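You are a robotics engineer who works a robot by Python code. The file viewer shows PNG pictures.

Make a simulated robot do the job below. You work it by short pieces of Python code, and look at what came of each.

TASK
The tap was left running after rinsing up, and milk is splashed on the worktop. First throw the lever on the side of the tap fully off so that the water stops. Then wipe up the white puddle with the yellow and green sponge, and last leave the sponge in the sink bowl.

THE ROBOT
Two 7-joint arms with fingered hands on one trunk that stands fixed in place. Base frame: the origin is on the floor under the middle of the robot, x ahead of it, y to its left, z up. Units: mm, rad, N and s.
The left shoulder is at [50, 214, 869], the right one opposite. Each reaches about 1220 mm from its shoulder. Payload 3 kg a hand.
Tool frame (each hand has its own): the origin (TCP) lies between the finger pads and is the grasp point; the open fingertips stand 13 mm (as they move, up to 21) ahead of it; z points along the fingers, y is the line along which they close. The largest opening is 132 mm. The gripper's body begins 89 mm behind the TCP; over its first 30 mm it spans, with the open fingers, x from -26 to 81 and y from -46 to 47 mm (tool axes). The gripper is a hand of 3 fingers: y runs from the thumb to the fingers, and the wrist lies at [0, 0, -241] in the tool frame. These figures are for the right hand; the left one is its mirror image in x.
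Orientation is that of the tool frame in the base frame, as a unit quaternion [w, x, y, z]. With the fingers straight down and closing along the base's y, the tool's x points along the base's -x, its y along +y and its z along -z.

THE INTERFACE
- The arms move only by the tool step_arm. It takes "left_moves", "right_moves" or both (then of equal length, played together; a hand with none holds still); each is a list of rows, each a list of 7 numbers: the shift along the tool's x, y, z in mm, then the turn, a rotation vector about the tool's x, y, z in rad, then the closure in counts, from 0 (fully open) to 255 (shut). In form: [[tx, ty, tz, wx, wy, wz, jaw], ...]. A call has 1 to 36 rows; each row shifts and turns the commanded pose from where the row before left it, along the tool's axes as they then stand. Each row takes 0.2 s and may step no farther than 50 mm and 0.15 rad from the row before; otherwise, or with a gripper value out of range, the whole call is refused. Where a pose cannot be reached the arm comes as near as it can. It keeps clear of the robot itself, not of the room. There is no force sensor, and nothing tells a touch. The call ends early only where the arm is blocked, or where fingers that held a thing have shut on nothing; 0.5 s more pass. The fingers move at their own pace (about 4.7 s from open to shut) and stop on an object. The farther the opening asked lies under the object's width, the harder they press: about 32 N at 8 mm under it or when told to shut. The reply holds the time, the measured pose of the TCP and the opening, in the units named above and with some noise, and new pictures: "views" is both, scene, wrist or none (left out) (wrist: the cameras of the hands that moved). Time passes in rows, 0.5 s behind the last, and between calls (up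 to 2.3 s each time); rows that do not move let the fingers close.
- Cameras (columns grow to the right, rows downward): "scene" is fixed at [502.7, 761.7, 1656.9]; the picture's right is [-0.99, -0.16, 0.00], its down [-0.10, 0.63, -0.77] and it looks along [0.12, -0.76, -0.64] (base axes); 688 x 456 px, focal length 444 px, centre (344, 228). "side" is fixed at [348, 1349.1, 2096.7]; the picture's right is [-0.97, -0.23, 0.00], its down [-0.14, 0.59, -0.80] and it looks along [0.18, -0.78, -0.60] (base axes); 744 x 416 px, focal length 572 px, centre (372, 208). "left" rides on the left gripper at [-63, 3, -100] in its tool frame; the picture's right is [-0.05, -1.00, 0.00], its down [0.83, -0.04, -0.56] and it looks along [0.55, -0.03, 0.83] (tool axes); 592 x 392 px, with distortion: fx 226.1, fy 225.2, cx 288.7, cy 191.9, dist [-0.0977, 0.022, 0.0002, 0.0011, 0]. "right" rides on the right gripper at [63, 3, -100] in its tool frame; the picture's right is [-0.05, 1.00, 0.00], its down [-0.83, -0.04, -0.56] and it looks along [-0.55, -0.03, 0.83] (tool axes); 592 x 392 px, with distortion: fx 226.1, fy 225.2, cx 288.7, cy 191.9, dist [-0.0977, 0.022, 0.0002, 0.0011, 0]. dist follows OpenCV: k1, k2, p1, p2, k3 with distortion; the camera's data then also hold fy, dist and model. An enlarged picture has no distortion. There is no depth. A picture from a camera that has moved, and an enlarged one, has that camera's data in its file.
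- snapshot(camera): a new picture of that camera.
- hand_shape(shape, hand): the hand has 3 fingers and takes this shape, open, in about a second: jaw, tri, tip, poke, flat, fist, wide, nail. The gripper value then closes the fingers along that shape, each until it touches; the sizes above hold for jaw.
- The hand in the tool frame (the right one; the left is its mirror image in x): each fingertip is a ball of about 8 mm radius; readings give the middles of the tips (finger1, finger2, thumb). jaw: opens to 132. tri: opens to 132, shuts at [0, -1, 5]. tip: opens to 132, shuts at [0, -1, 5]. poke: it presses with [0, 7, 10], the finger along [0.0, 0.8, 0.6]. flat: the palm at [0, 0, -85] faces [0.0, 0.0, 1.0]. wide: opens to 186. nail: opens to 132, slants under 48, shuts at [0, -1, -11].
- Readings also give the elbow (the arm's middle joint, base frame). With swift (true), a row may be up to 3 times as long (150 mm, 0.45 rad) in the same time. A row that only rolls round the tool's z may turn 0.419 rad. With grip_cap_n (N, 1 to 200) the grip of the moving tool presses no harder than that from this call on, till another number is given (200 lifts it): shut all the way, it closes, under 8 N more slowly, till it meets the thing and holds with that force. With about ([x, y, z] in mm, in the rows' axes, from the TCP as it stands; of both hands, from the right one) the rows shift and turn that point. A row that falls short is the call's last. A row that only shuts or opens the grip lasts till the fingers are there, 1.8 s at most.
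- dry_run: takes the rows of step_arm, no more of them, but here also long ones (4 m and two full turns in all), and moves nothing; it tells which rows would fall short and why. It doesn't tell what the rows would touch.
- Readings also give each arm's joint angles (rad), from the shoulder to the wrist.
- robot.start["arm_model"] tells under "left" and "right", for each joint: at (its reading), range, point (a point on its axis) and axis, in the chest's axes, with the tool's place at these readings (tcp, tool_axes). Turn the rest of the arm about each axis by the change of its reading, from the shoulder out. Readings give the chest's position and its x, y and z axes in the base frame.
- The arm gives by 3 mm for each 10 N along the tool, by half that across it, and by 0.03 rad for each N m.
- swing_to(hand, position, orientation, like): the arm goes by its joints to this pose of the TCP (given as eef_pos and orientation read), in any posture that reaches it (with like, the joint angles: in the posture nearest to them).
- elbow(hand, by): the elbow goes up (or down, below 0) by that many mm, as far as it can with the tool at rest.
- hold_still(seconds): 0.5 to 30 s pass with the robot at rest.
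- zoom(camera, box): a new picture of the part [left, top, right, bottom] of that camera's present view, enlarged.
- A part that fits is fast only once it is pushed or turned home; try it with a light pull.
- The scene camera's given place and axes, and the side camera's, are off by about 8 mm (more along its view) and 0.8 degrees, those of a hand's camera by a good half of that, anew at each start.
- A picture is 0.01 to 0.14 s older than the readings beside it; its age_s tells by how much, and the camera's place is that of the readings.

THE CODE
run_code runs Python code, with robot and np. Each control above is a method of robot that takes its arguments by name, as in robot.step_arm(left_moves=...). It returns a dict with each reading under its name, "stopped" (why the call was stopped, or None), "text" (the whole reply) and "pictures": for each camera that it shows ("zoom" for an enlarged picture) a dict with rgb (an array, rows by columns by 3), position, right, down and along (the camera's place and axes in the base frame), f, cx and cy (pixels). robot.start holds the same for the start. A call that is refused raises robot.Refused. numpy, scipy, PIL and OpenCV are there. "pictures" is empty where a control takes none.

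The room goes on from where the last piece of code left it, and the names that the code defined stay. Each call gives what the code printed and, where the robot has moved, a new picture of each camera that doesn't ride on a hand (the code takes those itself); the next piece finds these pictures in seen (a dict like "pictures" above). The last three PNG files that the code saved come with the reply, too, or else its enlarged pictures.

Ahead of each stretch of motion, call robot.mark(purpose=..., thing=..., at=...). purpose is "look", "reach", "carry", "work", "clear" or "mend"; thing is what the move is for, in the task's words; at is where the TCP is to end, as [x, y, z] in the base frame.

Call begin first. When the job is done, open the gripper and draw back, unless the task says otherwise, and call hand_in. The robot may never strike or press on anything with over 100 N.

Request:
begin()

```text
The code runs in /workdir/runs/start0.
t: 0.0
left_eef_pos: [518.4, 126.3, 1145.0]
left_orientation: [0.001, 0.057, 0.998, 0.0]
left_finger_gap: 131.8
left_shape: jaw
left_fingertips: [[-12.7, 73.8, 4.8], [12.1, 73.3, 4.9], [-0.6, -74.9, 4.1]]
left_joint angles: [-0.187, 0.07, 0.002, 0.318, -0.003, 0.553, 1.642]
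left_elbow: [272.3, 170.3, 1471.5]
right_eef_pos: [455.4, -279.4, 1175.2]
right_orientation: [0.0, 0.058, 0.998, 0.0]
right_finger_gap: 131.8
right_shape: jaw
right_fingertips: [[11.7, 74.0, 4.9], [-12.7, 73.9, 5.3], [0.4, -74.8, 4.2]]
right_joint angles: [0.159, 0.014, 0.0, 0.349, 0.0, 0.567, -1.614]
right_elbow: [206.7, -237.8, 1492.8]
chest position: [-0.4, 0.4, 953.7]
chest axes: [[1.0, 0.0, 0.0], [0.0, 1.0, 0.0], [0.0, 0.0, 1.0]]
at 0 s; pictures: scene, side
```

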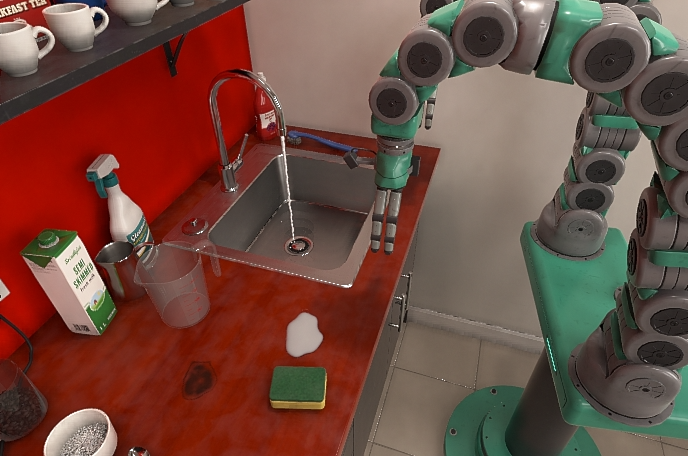

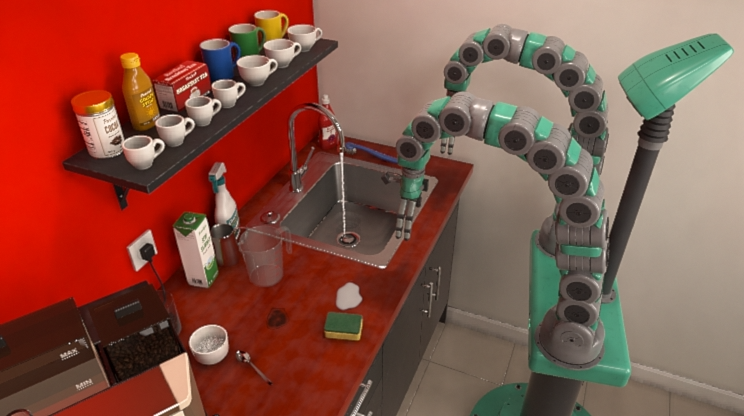

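```python
from PIL import Image
import json
print({k:(v if k not in ('pictures',) else None) for k,v in robot.start.items()})
def save(p,name,scale=1):
    im=Image.fromarray(p['rgb'].astype(np.uint8))
    if scale!=1: im=im.resize((int(im.width*scale),int(im.height*scale)),Image.LANCZOS)
    im.save(name)
z1=robot.zoom(camera='scene',box=[190,55,310,215])['pictures']['zoom']
z2=robot.zoom(camera='side',box=[270,90,370,210])['pictures']['zoom']
for z in (z1,z2): print({k:(v if k!='rgb' else v.shape) for k,v in z.items()})
save(z1,'a.png');save(z2,'b.png')
```

```text
{'stopped': None, 'text': 't: 0.0\nleft_eef_pos: [518.4, 126.3, 1145.0]\nleft_orientation: [0.001, 0.057, 0.998, 0.0]\nleft_finger_gap: 131.8\nleft_shape: jaw\nleft_fingertips: [[-12.7, 73.8, 4.8], [12.1, 73.3, 4.9], [-0.6, -74.9, 4.1]]\nleft_joint angles: [-0.187, 0.07, 0.002, 0.318, -0.003, 0.553, 1.642]\nleft_elbow: [272.3, 170.3, 1471.5]\nright_eef_pos: [455.4, -279.4, 1175.2]\nright_orientation: [0.0, 0.058, 0.998, 0.0]\nright_finger_gap: 131.8\nright_shape: jaw\nright_fingertips: [[11.7, 74.0, 4.9], [-12.7, 73.9, 5.3], [0.4, -74.8, 4.2]]\nright_joint angles: [0.159, 0.014, 0.0, 0.349, 0.0, 0.567, -1.614]\nright_elbow: [206.7, -237.8, 1492.8]\nchest position: [-0.4, 0.4, 953.7]\nchest axes: [[1.0, 0.0, 0.0], [0.0, 1.0, 0.0], [0.0, 0.0, 1.0]]', 't': 0.0, 'left_eef_pos': [518.4, 126.3, 1145.0], 'left_orientation': [0.001, 0.057, 0.998, 0.0], 'left_finger_gap': 131.8, 'left_shape': 'jaw', 'left_fingertips': [[-12.7, 73.8, 4.8], [12.1, 73.3, 4.9], [-0.6, -74.9, 4.1]], 'left_joint angles': [-0.187, 0.07, 0.002, 0.318, -0.003, 0.553, 1.642], 'left_elbow': [272.3, 170.3, 1471.5], 'right_eef_pos': [455.4, -279.4, 1175.2], 'right_orientation': [0.0, 0.058, 0.998, 0.0], 'right_finger_gap': 131.8, 'right_shape':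 'jaw', 'right_fingertips': [[11.7, 74.0, 4.9], [-12.7, 73.9, 5.3], [0.4, -74.8, 4.2]], 'right_joint angles': [0.159, 0.014, 0.0, 0.349, 0.0, 0.567, -1.614], 'right_elbow': [206.7, -237.8, 1492.8], 'chest position': [-0.4, 0.4, 953.7], 'chest axes': [[1.0, 0.0, 0.0], [0.0, 1.0, 0.0], [0.0, 0.0, 1.0]], 'pictures': None, 'arm_model': {'left': {'at': [-0.18727, 0.07016, 0.00192, 0.318, -0.00367, 0.55292, 1.64218], 'range': [[-2.46091, 2.46091], [-0.41888, 0.64577], [-0.62832, 0.62832], [-0.29671, 0.64577], [-2.86234, 2.86234], [-0.68068, 0.68068], [-3.00197, 3.00197]], 'point': [[50.0, 213.7, -85.0], [65.6, 210.8, 150.6], [96.8, 205.0, 298.8], [274.2, 172.4, 518.4], [348.4, 158.4, 525.0], [518.1, 126.4, 432.3], [518.1, 126.4, 372.3]], 'axis': [[0.0, 0.0, 1.0], [0.5585, 2.9476, 0.0], [-1.9216, 0.3641, 0.4182], [0.7415, 3.9306, -0.0148], [-0.9789, 0.1843, -0.0879], [0.5552, 2.9482, -0.0001], [0.0001, 0.0, 1.0]], 'slides': [False, False, False, False, False, False, False], 'tcp': [518.1, 126.4, 191.0], 'tool_axes': [[-0.9934, 0.1144, 0.0001], [0.1144, 0.9934, 0.0], [-0.0001, 0.0, -1.0]]}, 'right': {'at': [0.15917, 0.01466, -0.00035, 0.34819, 0.00052, 0.5681, -1.61513], 'range': [[-2.46091, 2.46091], [-0.41888, 0.64577], [-0.62832, 0.62832], [-0.29671, 0.64577], [-2.86234, 2.86234], [-0.68068, 0.68068], [-3.00197, 3.00197]], 'point': [[50.0, -213.8, -85.0], [53.3, -214.3, 151.5], [59.9, -215.3, 302.9], [208.6, -239.0, 539.6], [282.7, -250.9, 549.7], [454.8, -278.6, 462.6], [454.9, -278.6, 402.6]], 'axis': [[0.0, 0.0, -1.0], [0.4757, 2.962, 0.0], [1.9728, -0.3168, -0.0881], [0.6341, 3.9494, -0.0024], [0.9786, -0.157, 0.1332], [0.4754, 2.9621, -0.0001], [0.0001, 0.0, -1.0]], 'slides': [False, False, False, False, False, False, False], 'tcp': [454.9, -278.6, 221.3], 'tool_axes': [[-0.9934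, 0.1145, -0.0001], [0.1145, 0.9934, 0.0], [0.0001, 0.0, -1.0]]}}}
{'position': array([ 502.7,  761.7, 1656.9]), 'right': array([-0.9868, -0.1618,  0.    ]), 'down': array([-0.1038,  0.6331, -0.7671]), 'along': array([ 0.1241, -0.757 , -0.6416]), 'f': 1264.6, 'cx': 611.9, 'cy': 493.0, 'age_s': 0.117, 'rgb': (456, 688, 3)}
{'position': array([ 348. , 1349.1, 2096.7]), 'right': array([-0.9736, -0.2281,  0.    ]), 'down': array([-0.1372,  0.5855, -0.799 ]), 'along': array([ 0.1823, -0.7779, -0.6013]), 'f': 1981.1, 'cx': 552.3, 'cy': 409.1, 'age_s': 0.113, 'rgb': (416, 744, 3)}
at 0 s; pictures: a.png, b.png
```

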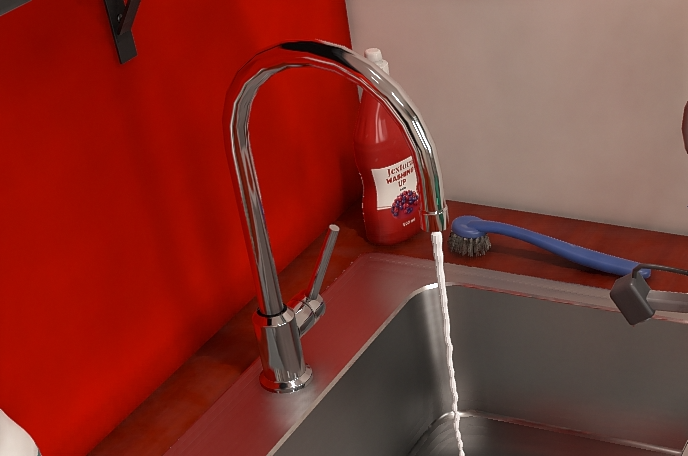

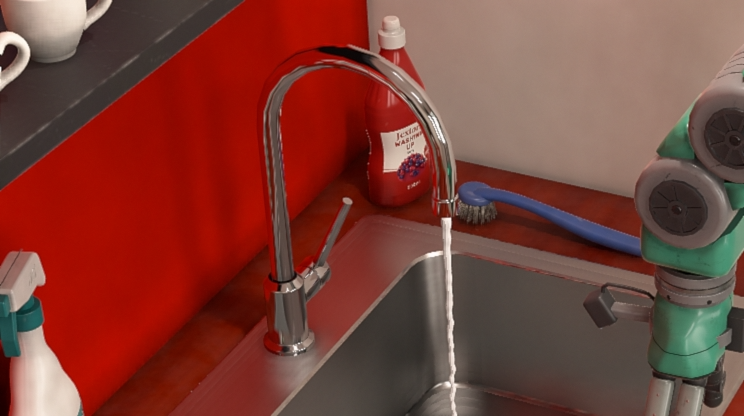

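```python
L0=robot.snapshot(camera='left')['pictures']['left']
R0=robot.snapshot(camera='right')['pictures']['right']
for z in (L0,R0): print({k:(v if k!='rgb' else v.shape) for k,v in z.items()})
save(L0,'a.png',2);save(R0,'b.png',2)
```

```text
{'position': array([ 581. ,  123.2, 1244.4]), 'right': array([-0.0627, -0.998 ,  0.0019]), 'down': array([-0.8302,  0.0533,  0.5549]), 'along': array([-0.5539,  0.0332, -0.8319]), 'f': 226.1, 'cx': 288.7, 'cy': 191.9, 'fy': 225.2, 'dist': array([-0.0977,  0.022 ,  0.0002,  0.0011,  0.    ]), 'model': 'radial', 'age_s': 0.114, 'rgb': (392, 592, 3)}
{'position': array([ 393.3, -269.3, 1275.9]), 'right': array([ 0.1662,  0.9861, -0.0017]), 'down': array([ 0.8197, -0.1371,  0.5562]), 'along': array([ 0.5482, -0.0938, -0.8311]), 'f': 226.1, 'cx': 288.7, 'cy': 191.9, 'fy': 225.2, 'dist': array([-0.0977,  0.022 ,  0.0002,  0.0011,  0.    ]), 'model': 'radial', 'age_s': 0.113, 'rgb': (392, 592, 3)}
at 0 s; pictures: a.png, b.png
```

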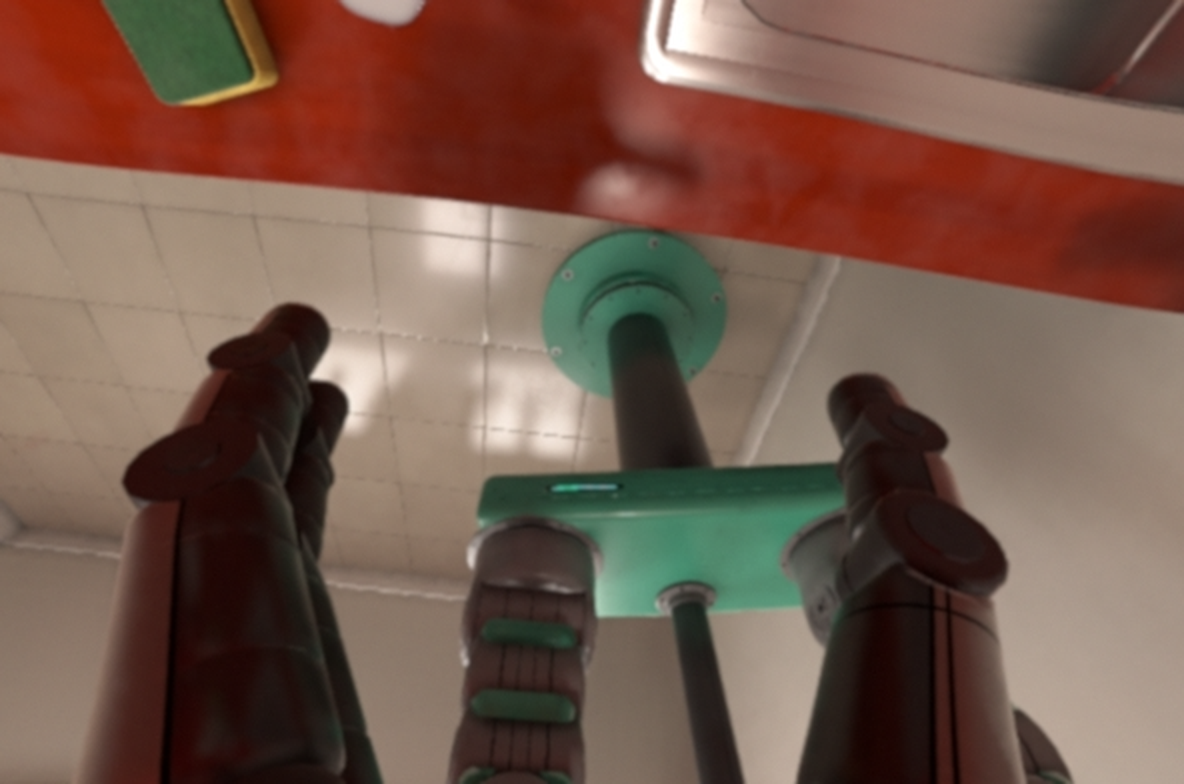

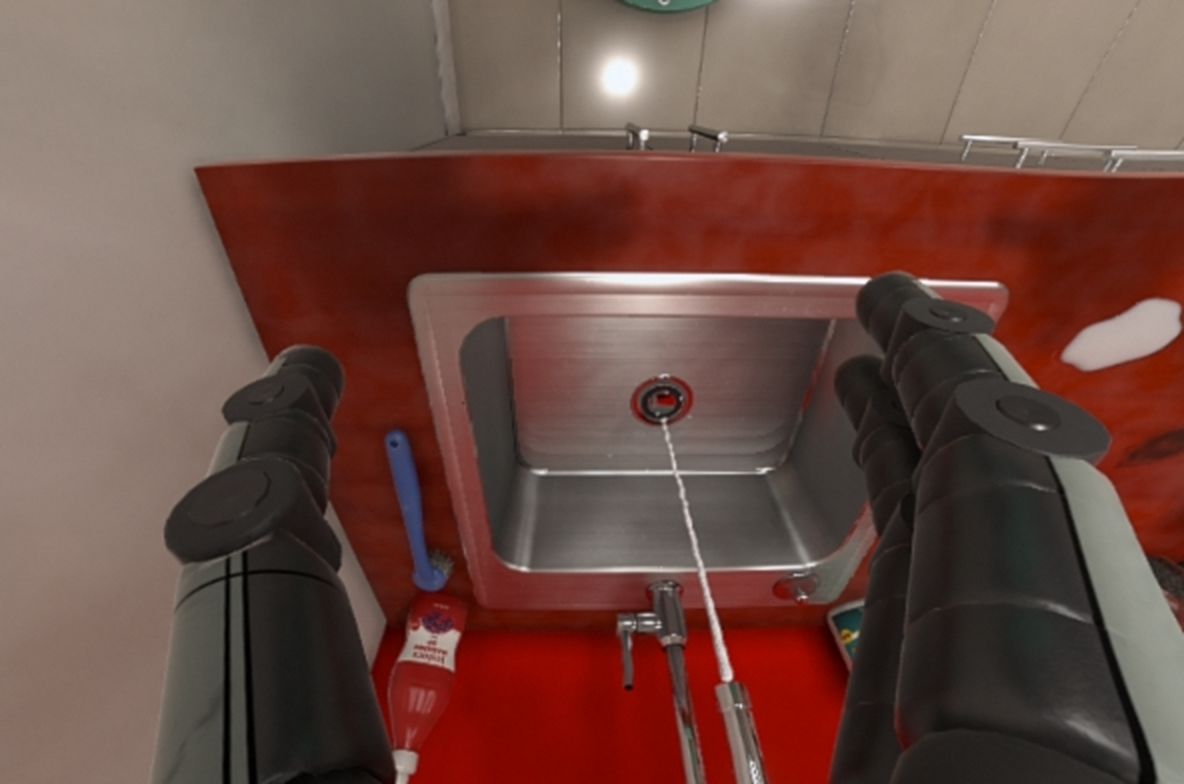

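```python
za=robot.zoom(camera='scene',box=[200,120,275,196])['pictures']['zoom']
zb=robot.zoom(camera='side',box=[275,135,335,200])['pictures']['zoom']
zc=robot.zoom(camera='right',box=[285,280,375,355])['pictures']['zoom']
for z in (za,zb,zc): print({k:(v if k!='rgb' else v.shape) for k,v in z.items()})
save(za,'a.png',1.5);save(zb,'b.png',1.5);save(zc,'c.png',1.5)
```

```text
{'position': array([ 502.7,  761.7, 1656.9]), 'right': array([-0.9868, -0.1618,  0.    ]), 'down': array([-0.1038,  0.6331, -0.7671]), 'along': array([ 0.1241, -0.757 , -0.6416]), 'f': 2662.2, 'cx': 983.0, 'cy': 648.0, 'age_s': 0.117, 'rgb': (456, 688, 3)}
{'position': array([ 348. , 1349.1, 2096.7]), 'right': array([-0.9736, -0.2281,  0.    ]), 'down': array([-0.1372,  0.5855, -0.799 ]), 'along': array([ 0.1823, -0.7779, -0.6013]), 'f': 3657.4, 'cx': 800.8, 'cy': 467.2, 'age_s': 0.113, 'rgb': (416, 744, 3)}
{'position': array([ 393.3, -269.3, 1275.9]), 'right': array([ 0.1662,  0.9861, -0.0017]), 'down': array([ 0.8197, -0.1371,  0.5562]), 'along': array([ 0.5482, -0.0938, -0.8311]), 'f': 1051.8, 'cx': 92.0, 'cy': -417.9, 'age_s': 0.113, 'rgb': (393, 592, 3)}
at 0 s; pictures: a.png, b.png, c.png
```

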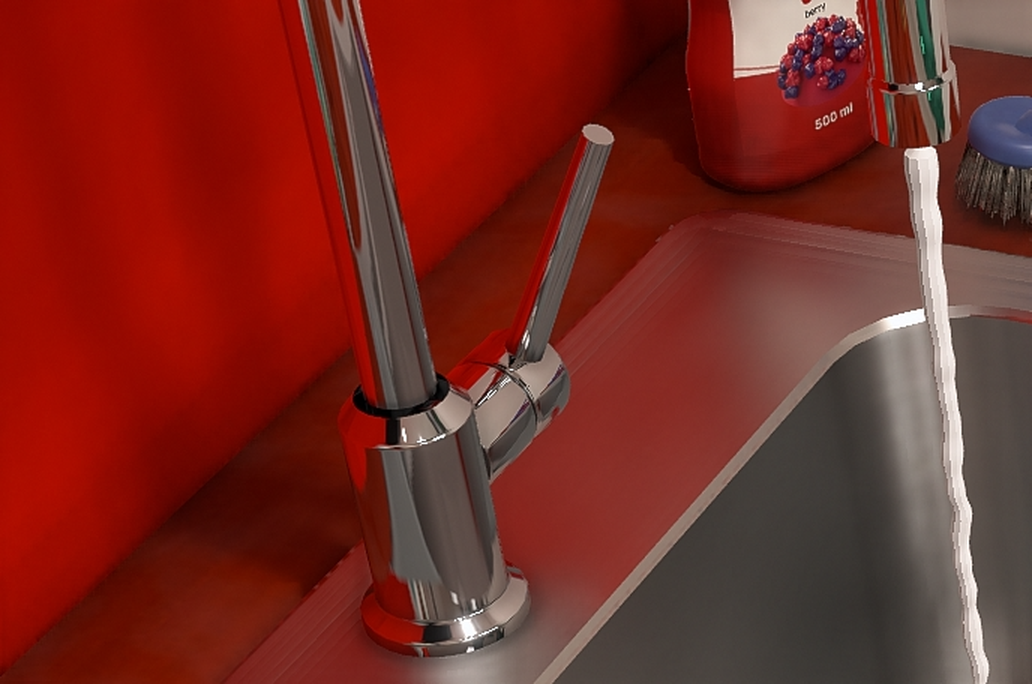

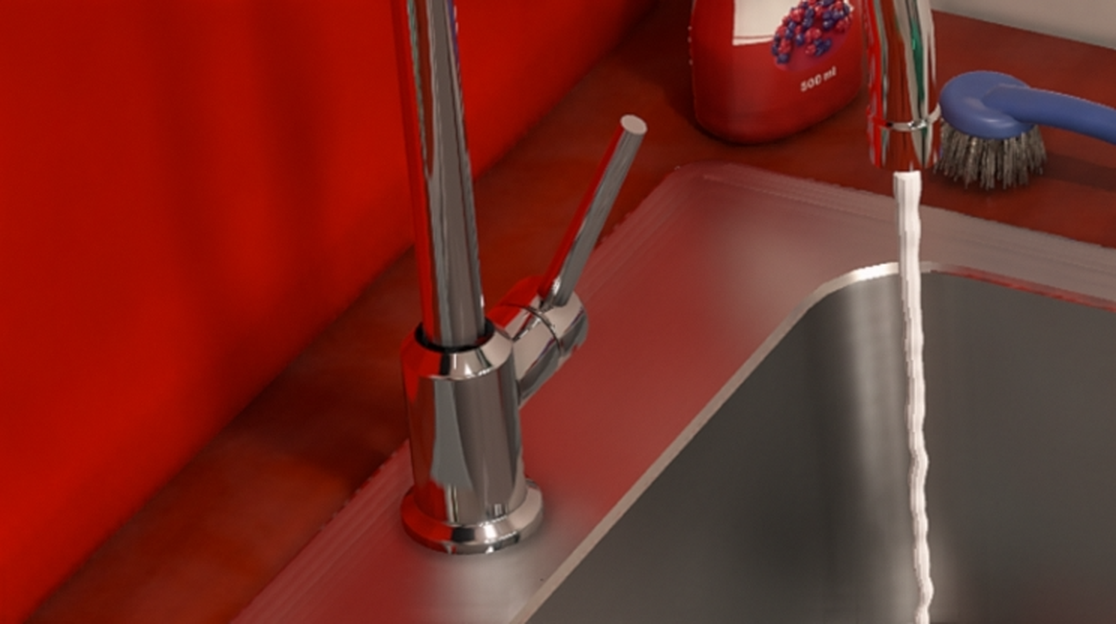

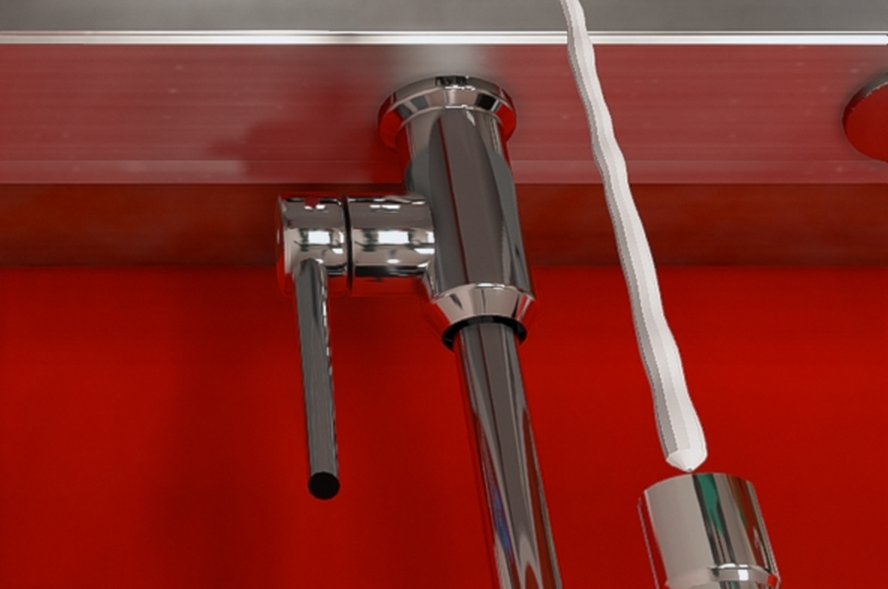

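```python
import cv2
from scipy.spatial.transform import Rotation as Rot
np.set_printoptions(precision=1,suppress=True,linewidth=160)
def ray(p,u,v,s=1):
    u=u/s;v=v/s
    if 'dist' in p and p.get('dist') is not None:
        K=np.array([[p['f'],0,p['cx']],[0,p['fy'],p['cy']],[0,0,1]])
        x,y=cv2.undistortPointsIter(np.array([[[u,v]]],float),K,np.array(p['dist']),None,None,(3,100,1e-9))[0,0]
    else:
        x=(u-p['cx'])/p['f'];y=(v-p['cy'])/p['f']
    d=np.array(p['right'])*x+np.array(p['down'])*y+np.array(p['along'])
    return np.array(p['position'],float),d/np.linalg.norm(d)
def tri(*rs):
    A=np.zeros((3,3));b=np.zeros(3)
    for o,d in rs:
        M=np.eye(3)-np.outer(d,d);A+=M;b+=M@o
    X=np.linalg.solve(A,b)
    return X,np.array([np.linalg.norm(np.cross(X-o,d)) for o,d in rs])
def onz(r,z):
    o,d=r;return o+d*(z-o[2])/d[2]
def proj(p,X):
    X=np.array(X,float)-p['position'];x=X@p['right']/(X@p['along']);y=X@p['down']/(X@p['along'])
    if p.get('dist') is not None:
        k1,k2,p1,p2,k3=p['dist'];r2=x*x+y*y;k=1+k1*r2+k2*r2*r2+k3*r2**3
        x,y=x*k+2*p1*x*y+p2*(r2+2*x*x),y*k+p1*(r2+2*y*y)+2*p2*x*y
        return np.array([x*p['f']+p['cx'],y*p['fy']+p['cy']])
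    return np.array([x*p['f']+p['cx'],y*p['f']+p['cy']])
S0=robot.start['pictures']['scene'];D0=robot.start['pictures']['side']
print('tip',tri(ray(za,597,134,1.5),ray(zb,633,124,1.5),ray(zc,324,486,1.5)))
print('rod root',tri(ray(za,524,352,1.5),ray(zb,555,297,1.5),ray(zc,311,270,1.5)))
print('collar',tri(ray(za,400,393,1.5),ray(zb,454,333,1.5),ray(zc,484,338,1.5)))
print('base',tri(ray(za,446,608,1.5),ray(zb,472,513,1.5),ray(zc,447,122,1.5)))
print('spout',tri(ray(za,918,135,1.5),ray(zb,905,160,1.5),ray(zc,698,495,1.5)))
print('drain',tri(ray(S0,298.5,245),ray(D0,348,239.5),ray(R0,661,400,2)))
print('puddle',tri(ray(S0,304,335),ray(D0,348.5,296),ray(R0,1122,335,2)))
print('corner',tri(ray(S0,440,148),ray(D0,474,164),ray(R0,195,167,2)))
zd=robot.zoom(camera='scene',box=[240,300,370,420])['pictures']['zoom']
ze=robot.zoom(camera='side',box=[300,270,400,350])['pictures']['zoom']
zf=robot.zoom(camera='left',box=[20,0,240,120])['pictures']['zoom']
save(zd,'a.png',1.5);save(ze,'b.png',1.5);save(zf,'c.png',1.5)
```

```text
tip (array([ 953.1, -303.2, 1056.4]), array([2.2, 7.1, 5.3]))
rod root (array([ 990.2, -304.2,  973.7]), array([2.4, 6.5, 4.4]))
collar (array([1007.5, -245.1,  992.8]), array([1.5, 6.6, 5.3]))
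base (array([1007.3, -245.4,  911.1]), array([1. , 6.2, 5.2]))
spout (array([ 819.9, -210.1, 1115.2]), array([2.6, 7.2, 4.6]))
drain (array([ 804.1, -213.9,  733.1]), array([7.2, 5.2, 3.1]))
puddle (array([672. , 235.4, 911. ]), array([4.8, 6.1, 5.8]))
corner (array([ 389.7, -580.2,  901.7]), array([11.7,  9.2,  8.7]))
at 0 s; pictures: a.png, b.png, c.png
```

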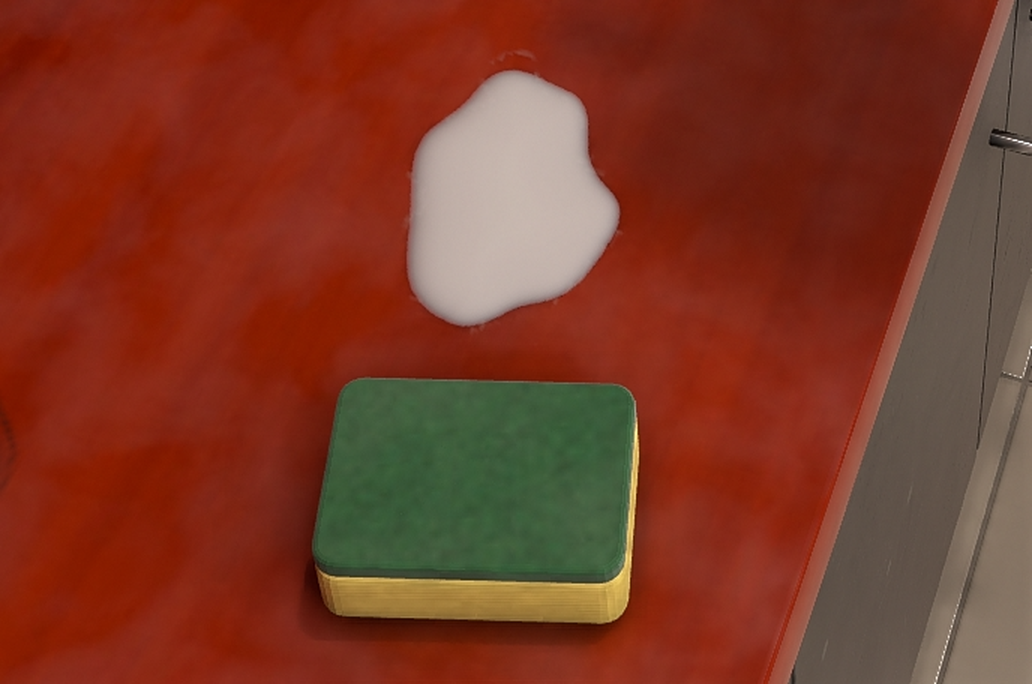

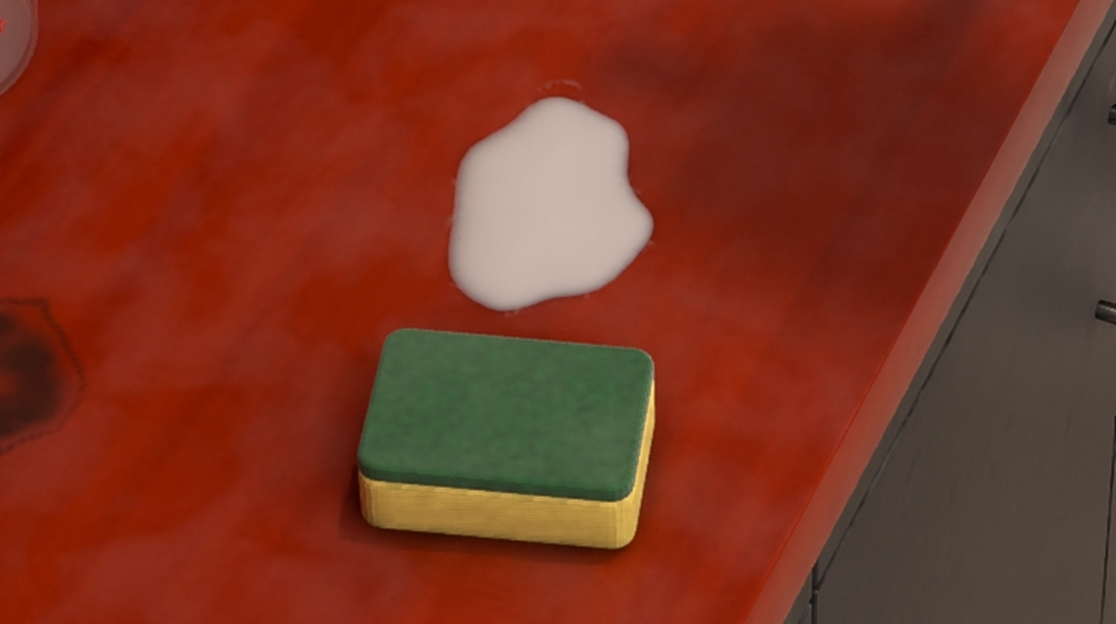

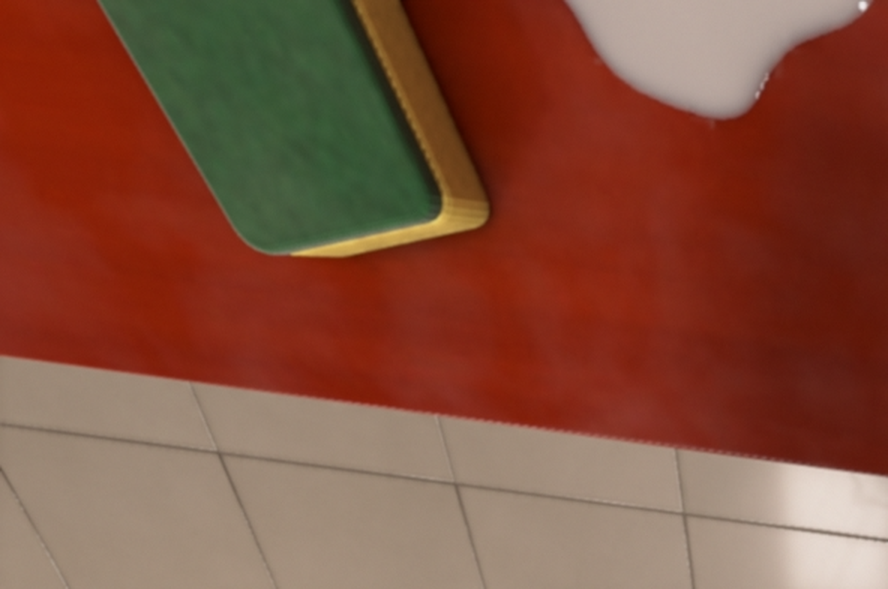

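```python
def Rq(q): return Rot.from_quat([q[1],q[2],q[3],q[0]]).as_matrix()
def tips(st,h):
    return np.array(st[h+'_eef_pos'])+np.array(st[h+'_fingertips'])@Rq(st[h+'_orientation']).T
from PIL import ImageDraw
def draw(p,pts,name,s=1.5,r=3,lines=None):
    im=Image.fromarray(p['rgb'].astype(np.uint8));im=im.resize((int(im.width*s),int(im.height*s)),Image.LANCZOS)
    d=ImageDraw.Draw(im)
    for X in pts:
        u,v=proj(p,X)*s
        d.ellipse([u-r,v-r,u+r,v+r],outline=(0,255,255))
    for ln in (lines or []):
        d.line([tuple(proj(p,X)*s) for X in ln],fill=(0,255,0))
    im.save(name)
st=robot.start
TL=tips(st,'left');TR=tips(st,'right')
zg=robot.zoom(camera='scene',box=[340,185,430,265])['pictures']['zoom']
zh=robot.zoom(camera='side',box=[370,130,480,245])['pictures']['zoom']
zi=robot.zoom(camera='scene',box=[385,70,475,150])['pictures']['zoom']
for z,n in ((zg,'a.png'),(zh,'b.png'),(zi,'c.png')):
    draw(z,list(TL)+list(TR),n)
    print([proj(z,X)*1.5 for X in list(TL)+list(TR)])
```

```text
[array([438.7, 545.5]), array([560.5, 567.4]), array([633.1, 130.3]), array([ 918.8, -485.2]), array([ 829.7, -495.5]), array([ 944.9, -713.7])]
[array([427.3, 555.3]), array([476.6, 565.9]), array([535.1, 388.4]), array([709.7, 104. ]), array([668.3,  97.1]), array([748.3, -18.9])]
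[array([  54. , 1528.8]), array([ 175.8, 1550.6]), array([ 248.4, 1113.5]), array([534.1, 498. ]), array([444.9, 487.7]), array([560.1, 269.5])]
at 0 s; pictures: a.png, b.png, c.png
```

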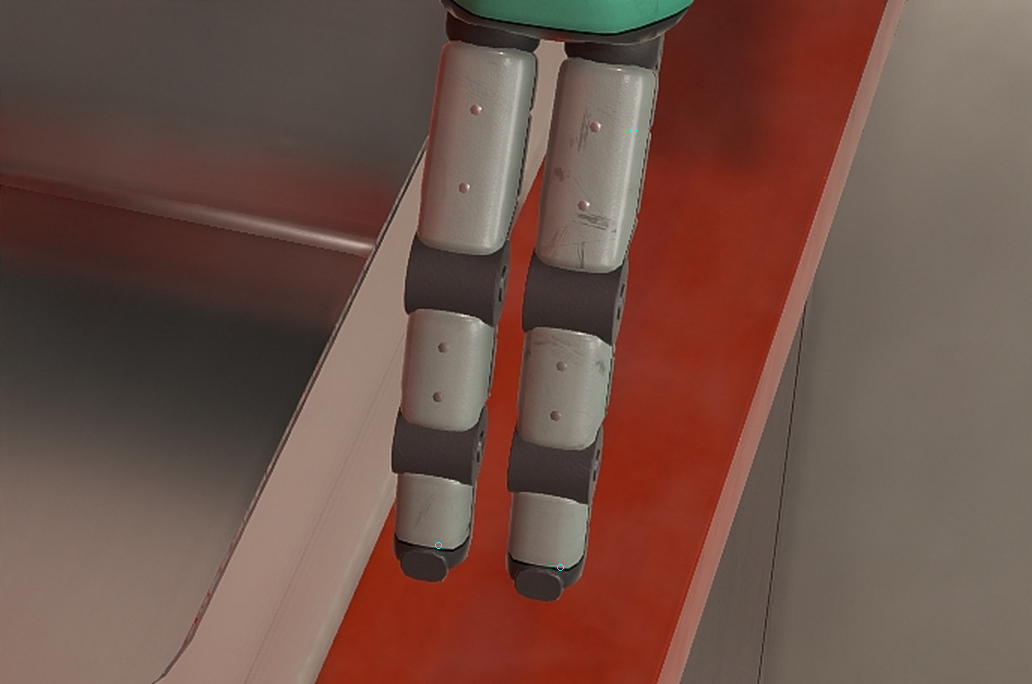

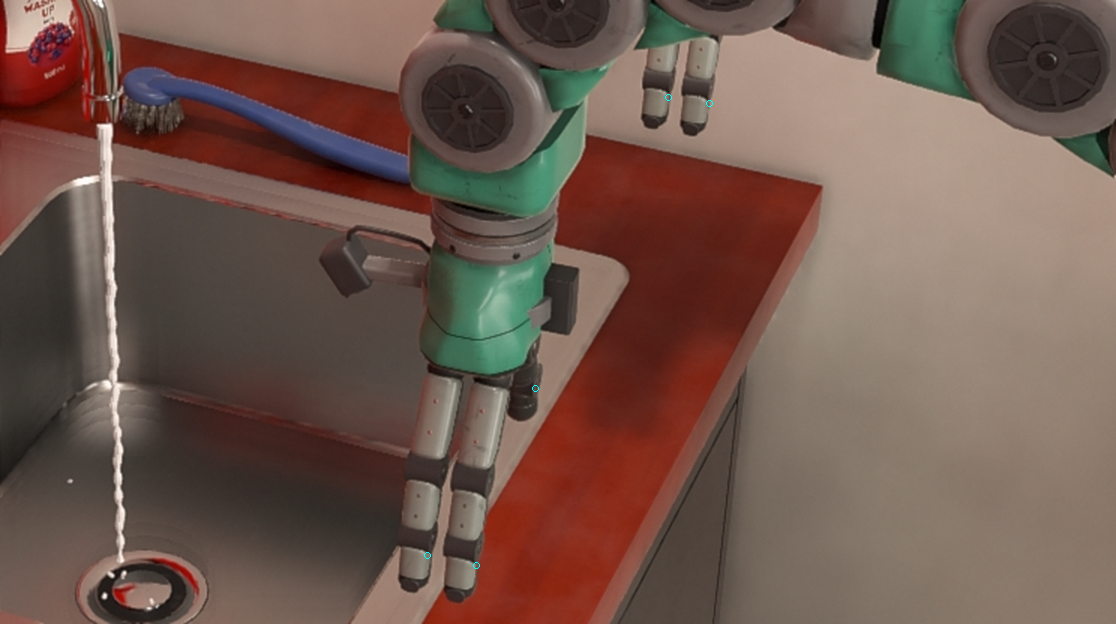

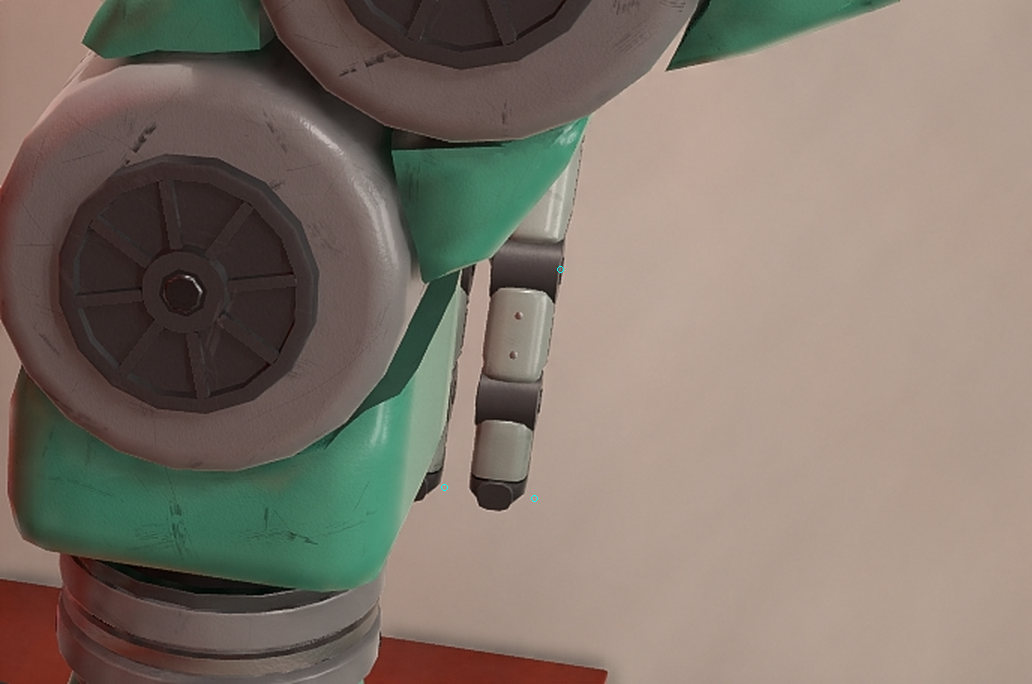

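```python
zj=robot.zoom(camera='right',box=[480,120,592,210])['pictures']['zoom']
zk=robot.zoom(camera='right',box=[170,190,400,392])['pictures']['zoom']
zl=robot.zoom(camera='right',box=[80,60,200,200])['pictures']['zoom']
save(zj,'a.png',1.5);save(zk,'b.png',2);draw(zl,TR,'c.png',1.5)
```

```text
at 0 s; pictures: a.png, b.png, c.png
```

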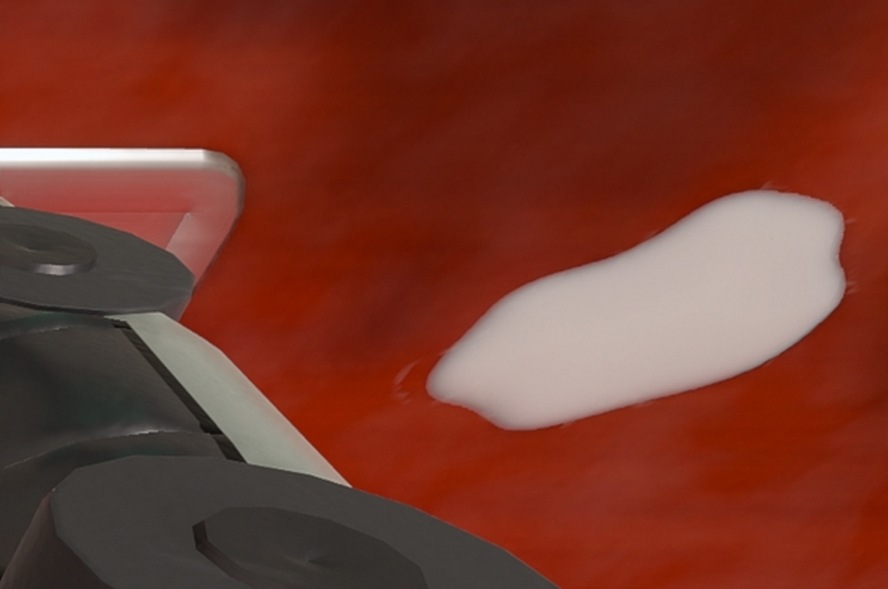

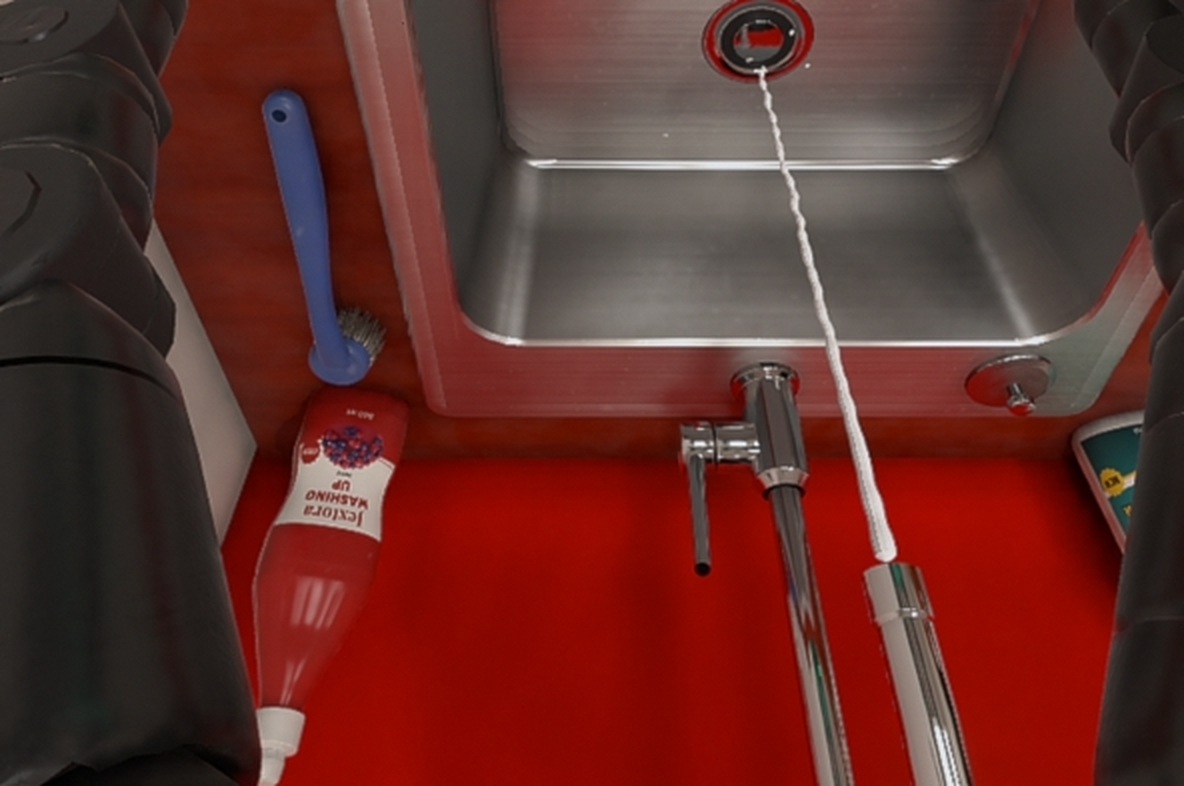

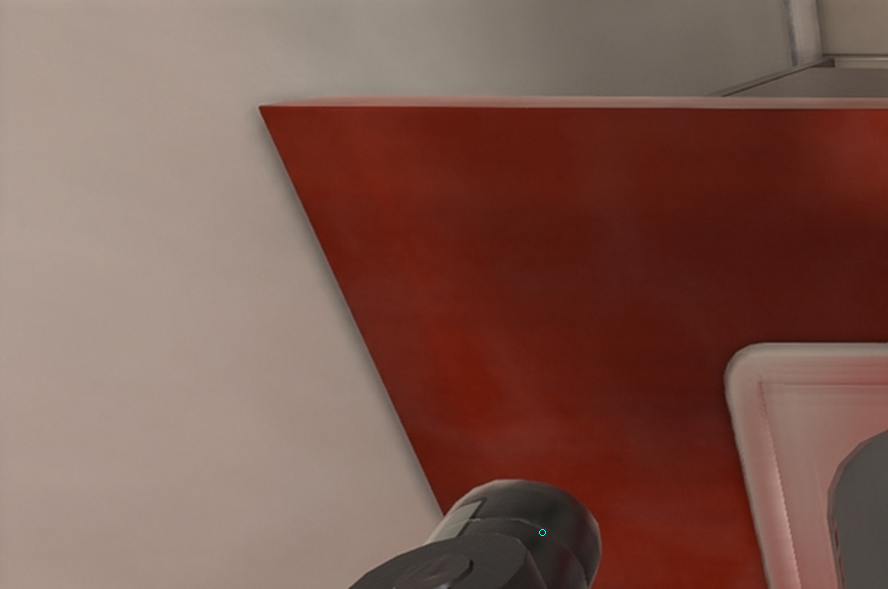

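```python
from scipy.optimize import least_squares
# obs: name -> list of (cam, pic, u, v, scale, sigma_px(in displayed px))
obs={
'tip':[('S',za,597,134,1.5,3),('D',zb,633,124,1.5,3),('R',zc,324,486,1.5,2)],
'root':[('S',za,524,352,1.5,8),('D',zb,555,297,1.5,8),('R',zc,311,270,1.5,6)],
'collar':[('S',za,400,393,1.5,5),('D',zb,454,333,1.5,5),('R',zc,484,338,1.5,5)],
'base':[('S',za,446,608,1.5,6),('D',zb,472,513,1.5,6),('R',zc,447,122,1.5,6)],
'spout':[('S',za,918,135,1.5,10),('D',zb,905,160,1.5,10),('R',zc,698,495,1.5,10)],
'drain':[('S',S0,298.5,245,1,1),('D',zh,142,592,1.5,4),('R',zk,758,38,2,3)],
'corner':[('S',zi,607,671,1.5,3),('D',zh,822,185,1.5,2),('R',zl,259,106,1.5,2)],
'pud_arc':[('S',zd,517,52,1.5,5),('D',ze,563,82,1.5,5),('R',zj,397,383,1.5,8)],
'pud_nose':[('S',zd,620,231,1.5,4),('D',ze,653,240,1.5,4),('R',zj,768,187,1.5,6),('L',zf,712,122,1.5,4)],
'pud_b':[('S',zd,556,302,1.5,4),('D',ze,588,294,1.5,4),('R',zj,848,222,1.5,6),('L',zf,598,64,1.5,5)],
'sp_c1':[('S',zd,630,389,1.5,4),('D',ze,649,353,1.5,4),('L',zf,428,216,1.5,5)],
'sp_c2':[('S',zd,617,569,1.5,4),('D',ze,629,488,1.5,4),('L',zf,253,248,1.5,5)],
}
known=[('S',zg,432,541,1.5,6,TL[0]),('S',zg,546,560,1.5,6,TL[1]),('S',zi,499,484,1.5,6,TR[0]),
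('D',zh,414,574,1.5,3,TL[0]),('D',zh,460,585,1.5,3,TL[1]),('D',zh,523,407,1.5,3,TL[2]),('D',zh,694,121,1.5,3,TR[0]),('D',zh,655,115,1.5,3,TR[1])]
cams=['S','D','L','R']
def corr(p,c):
    q=dict(p);Rm=Rot.from_rotvec(c[3:]).as_matrix()
    B=np.array([p['right'],p['down'],p['along']]).T
    B2=B@Rm
    q['position']=np.array(p['position'])+B@c[:3]
    q['right'],q['down'],q['along']=B2.T
    return q
def fit(obs,known,flat):
    names=list(obs)
    x0=np.concatenate([np.zeros(24)]+[tri(*[ray(o[1],o[2],o[3],o[4]) for o in obs[n]])[0] for n in names]+[[905]])
    def res(x):
        C={c:x[6*i:6*i+6] for i,c in enumerate(cams)};r=[]
        for c in cams:
            k=1 if c in 'SD' else .55
            r+=list(C[c][:3]/(k*np.array([5,5,9])))+list(C[c][3:]/(k*0.009))
        for i,n in enumerate(names):
            X=x[24+3*i:27+3*i]
            for c,p,u,v,s,sg in obs[n]: r+=list((proj(corr(p,C[c]),X)*s-[u,v])/sg)
            if n in flat: r.append((X[2]-x[-1])/0.5)
        for c,p,u,v,s,sg,X in known: r+=list((proj(corr(p,C[c]),X)*s-[u,v])/sg)
        return np.array(r)
    so=least_squares(res,x0,x_scale='jac');x=so.x
    sd=np.sqrt(np.diag(np.linalg.inv(so.jac.T@so.jac)))
    print('cost',so.cost,len(so.fun)-len(x),'top',x[-1],sd[-1])
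    P={n:x[24+3*i:27+3*i] for i,n in enumerate(names)}
    for i,n in enumerate(names): print(n,P[n],sd[24+3*i:27+3*i])
    C={c:x[6*i:6*i+6] for i,c in enumerate(cams)}
    for c in cams: print(c,C[c][:3],np.degrees(C[c][3:]).round(2).tolist())
    return C,P,x[-1]
flat=['corner','pud_arc','pud_nose','pud_b']
C,P,ZT=fit(obs,known,flat)
```

```text
cost 9.6164618868791 59 top 911.6119235109275 2.584305764373336
tip [ 943.6 -308.6 1060.1] [2.2 2.7 2.4]
root [ 980.6 -309.4  978.3] [3.2 3.4 3.2]
collar [ 998.8 -251.8  996.6] [2.7 3.  2.9]
base [ 998.5 -251.5  916. ] [3.  3.4 3.4]
spout [ 811.9 -217.  1117.5] [2.7 3.  2.5]
drain [ 796.3 -216.8  743.1] [2.8 3.4 4.2]
corner [ 383.9 -569.8  911.6] [1.6 4.5 2.6]
pud_arc [683.4 161.5 911.6] [1.8 2.5 2.6]
pud_nose [630.2 235.  911.7] [1.4 2.1 2.6]
pud_b [646.7 266.  911.5] [1.5 2.2 2.6]
sp_c1 [610.4 317.3 944.6] [1.4 2.2 2.8]
sp_c2 [604.1 377.3 943.9] [1.4 2.3 2.8]
S [-1.9  1.1  3.2] [0.07, 0.41, 0.91]
D [ 3.4 -2.7 -2.2] [0.24, 0.13, 0.02]
L [-1.3 -0.4 -2.9] [0.06, -0.05, -0.08]
R [-0.   1.2  7.4] [0.13, -0.18, 0.27]
at 0 s; pictures: none, as the robot has not moved
```

```python
def cr(c,p,u,v,s=1): return ray(corr(p,C[c]),u,v,s)
e=[onz(cr('S',zd,765,684,1.5),ZT),onz(cr('S',zd,1000,0,1.5),ZT),onz(cr('R',zl,886,109,1.5),ZT),P['corner'],onz(cr('L',zf,0,355,1.5),ZT),onz(cr('L',zf,886,476,1.5),ZT)]
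e=np.array(e);print(e);k=np.polyfit(e[:,1],e[:,0],1);print(k.tolist(),np.degrees(np.arctan(k[0])))
ang=-np.arctan(k[0]);U=np.array([np.cos(ang),np.sin(ang),0]);V=np.array([-np.sin(ang),np.cos(ang),0]);Z=np.array([0,0,1.])
B0=P['base'].copy();B0[2]=0
def loc(X): X=np.array(X)-B0;return np.array([X@U,X@V,X[2]])
def glo(u,v,z): return B0+u*U+v*V+z*Z
for n in P: print(n,loc(P[n]))
print('wall',loc(onz(cr('R',zc,150,267,1.5),ZT)),loc(onz(cr('R',zc,800,266,1.5),ZT)))
print('wall corner',loc(onz(cr('R',zk,252,457,2),ZT)))
print('bowl back',loc(onz(cr('R',zc,150,38,1.5),ZT+2)),'right',loc(onz(cr('R',zk,432,140,2),ZT+2)),'left',loc(onz(cr('R',zk,1120,270,2),ZT+2)),'front',loc(onz(cr('R',R0,650,316,2),ZT+2)))
sp=np.array([onz(cr('S',zd,u,v,1.5),944) for u,v in [(343,377),(638,383),(622,574),(310,566)]]);print(sp,sp.mean(0),np.linalg.norm(sp-np.roll(sp,1,0),axis=1))
sp2=np.array([onz(cr('D',ze,u,v,1.5),944) for u,v in [(388,327),(657,348),(634,493),(354,467)]]);print(sp2,sp2.mean(0),np.linalg.norm(sp2-np.roll(sp2,1,0),axis=1))
im=zd['rgb'].astype(int);m=((im[...,2]>100)&(im[...,1]>100)).astype(np.uint8);m[:,430:]=0;m[230:]=0
cs,_=cv2.findContours(m,cv2.RETR_EXTERNAL,cv2.CHAIN_APPROX_NONE);c=max(cs,key=len)[:,0]
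PUD=np.array([onz(cr('S',zd,u,v),ZT) for u,v in c]);print(PUD.min(0),PUD.max(0),PUD[::20,:2].T)
zm=robot.zoom(camera='scene',box=[0,0,300,200])['pictures']['zoom']
zn=robot.zoom(camera='side',box=[50,0,380,220])['pictures']['zoom']
save(zm,'a.png',1.5);save(zn,'b.png',1.5)
```

```text
[[ 557.3  389.7  911.6]
 [ 505.4  110.1  911.6]
 [ 425.1 -338.7  911.6]
 [ 383.9 -569.8  911.6]
 [ 581.9  517.6  911.6]
 [ 519.7  198.3  911.6]]
[0.1811889291946624, 486.2718470806216] 10.269942800606849
tip [ -43.8  -65.9 1060.1]
root [ -7.3 -60.1 978.3]
collar [  0.4  -0.2 996.6]
base [  0.   0. 916.]
spout [-189.7    0.7 1117.5]
drain [-205.1   -1.9  743.1]
corner [-548.  -422.7  911.6]
pud_arc [-383.6  350.2  911.6]
pud_nose [-449.1  413.1  911.7]
pud_b [-438.4  446.5  911.5]
sp_c1 [-483.3  490.5  944.6]
sp_c2 [-500.1  548.4  943.9]
wall [ 122.9 -115.9  911.6] [119.2 168.7 911.6]
wall corner [ 123.9 -430.9  911.6]
bowl back [ -47.9 -117.8  913.6] right [-251.9 -230.7  913.6] left [-134.7  229.1  913.6] front [-420.8  -62.1  913.6]
[[702.4 325.3 944. ]
 [608.7 314.1 944. ]
 [602.  378.5 944. ]
 [695.1 389.3 944. ]] [652.1 351.8 944. ] [64.5 94.4 64.8 93.8]
[[703.  326.2 944. ]
 [609.3 314.4 944. ]
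 [601.3 379.3 944. ]
 [696.  389.8 944. ]] [652.4 352.4 944. ] [64.  94.4 65.4 95.3]
[632.4 170.2 911.6] [709.2 279.7 911.6] [[686.2 694.5 702.2 708.5 707.4 704.8 702.7 699.7 693.6 683.  672.3 663.4 653.9 644.5 637.9 633.5 634.2 644.1 649.3 652.5 662.9 675.2]
 [171.1 182.3 195.3 208.5 221.8 234.6 247.1 259.3 270.7 277.7 278.5 271.9 266.9 261.9 249.8 236.6 223.9 212.1 199.4 186.1 176.4 171.7]]
at 0 s; pictures: a.png, b.png
```

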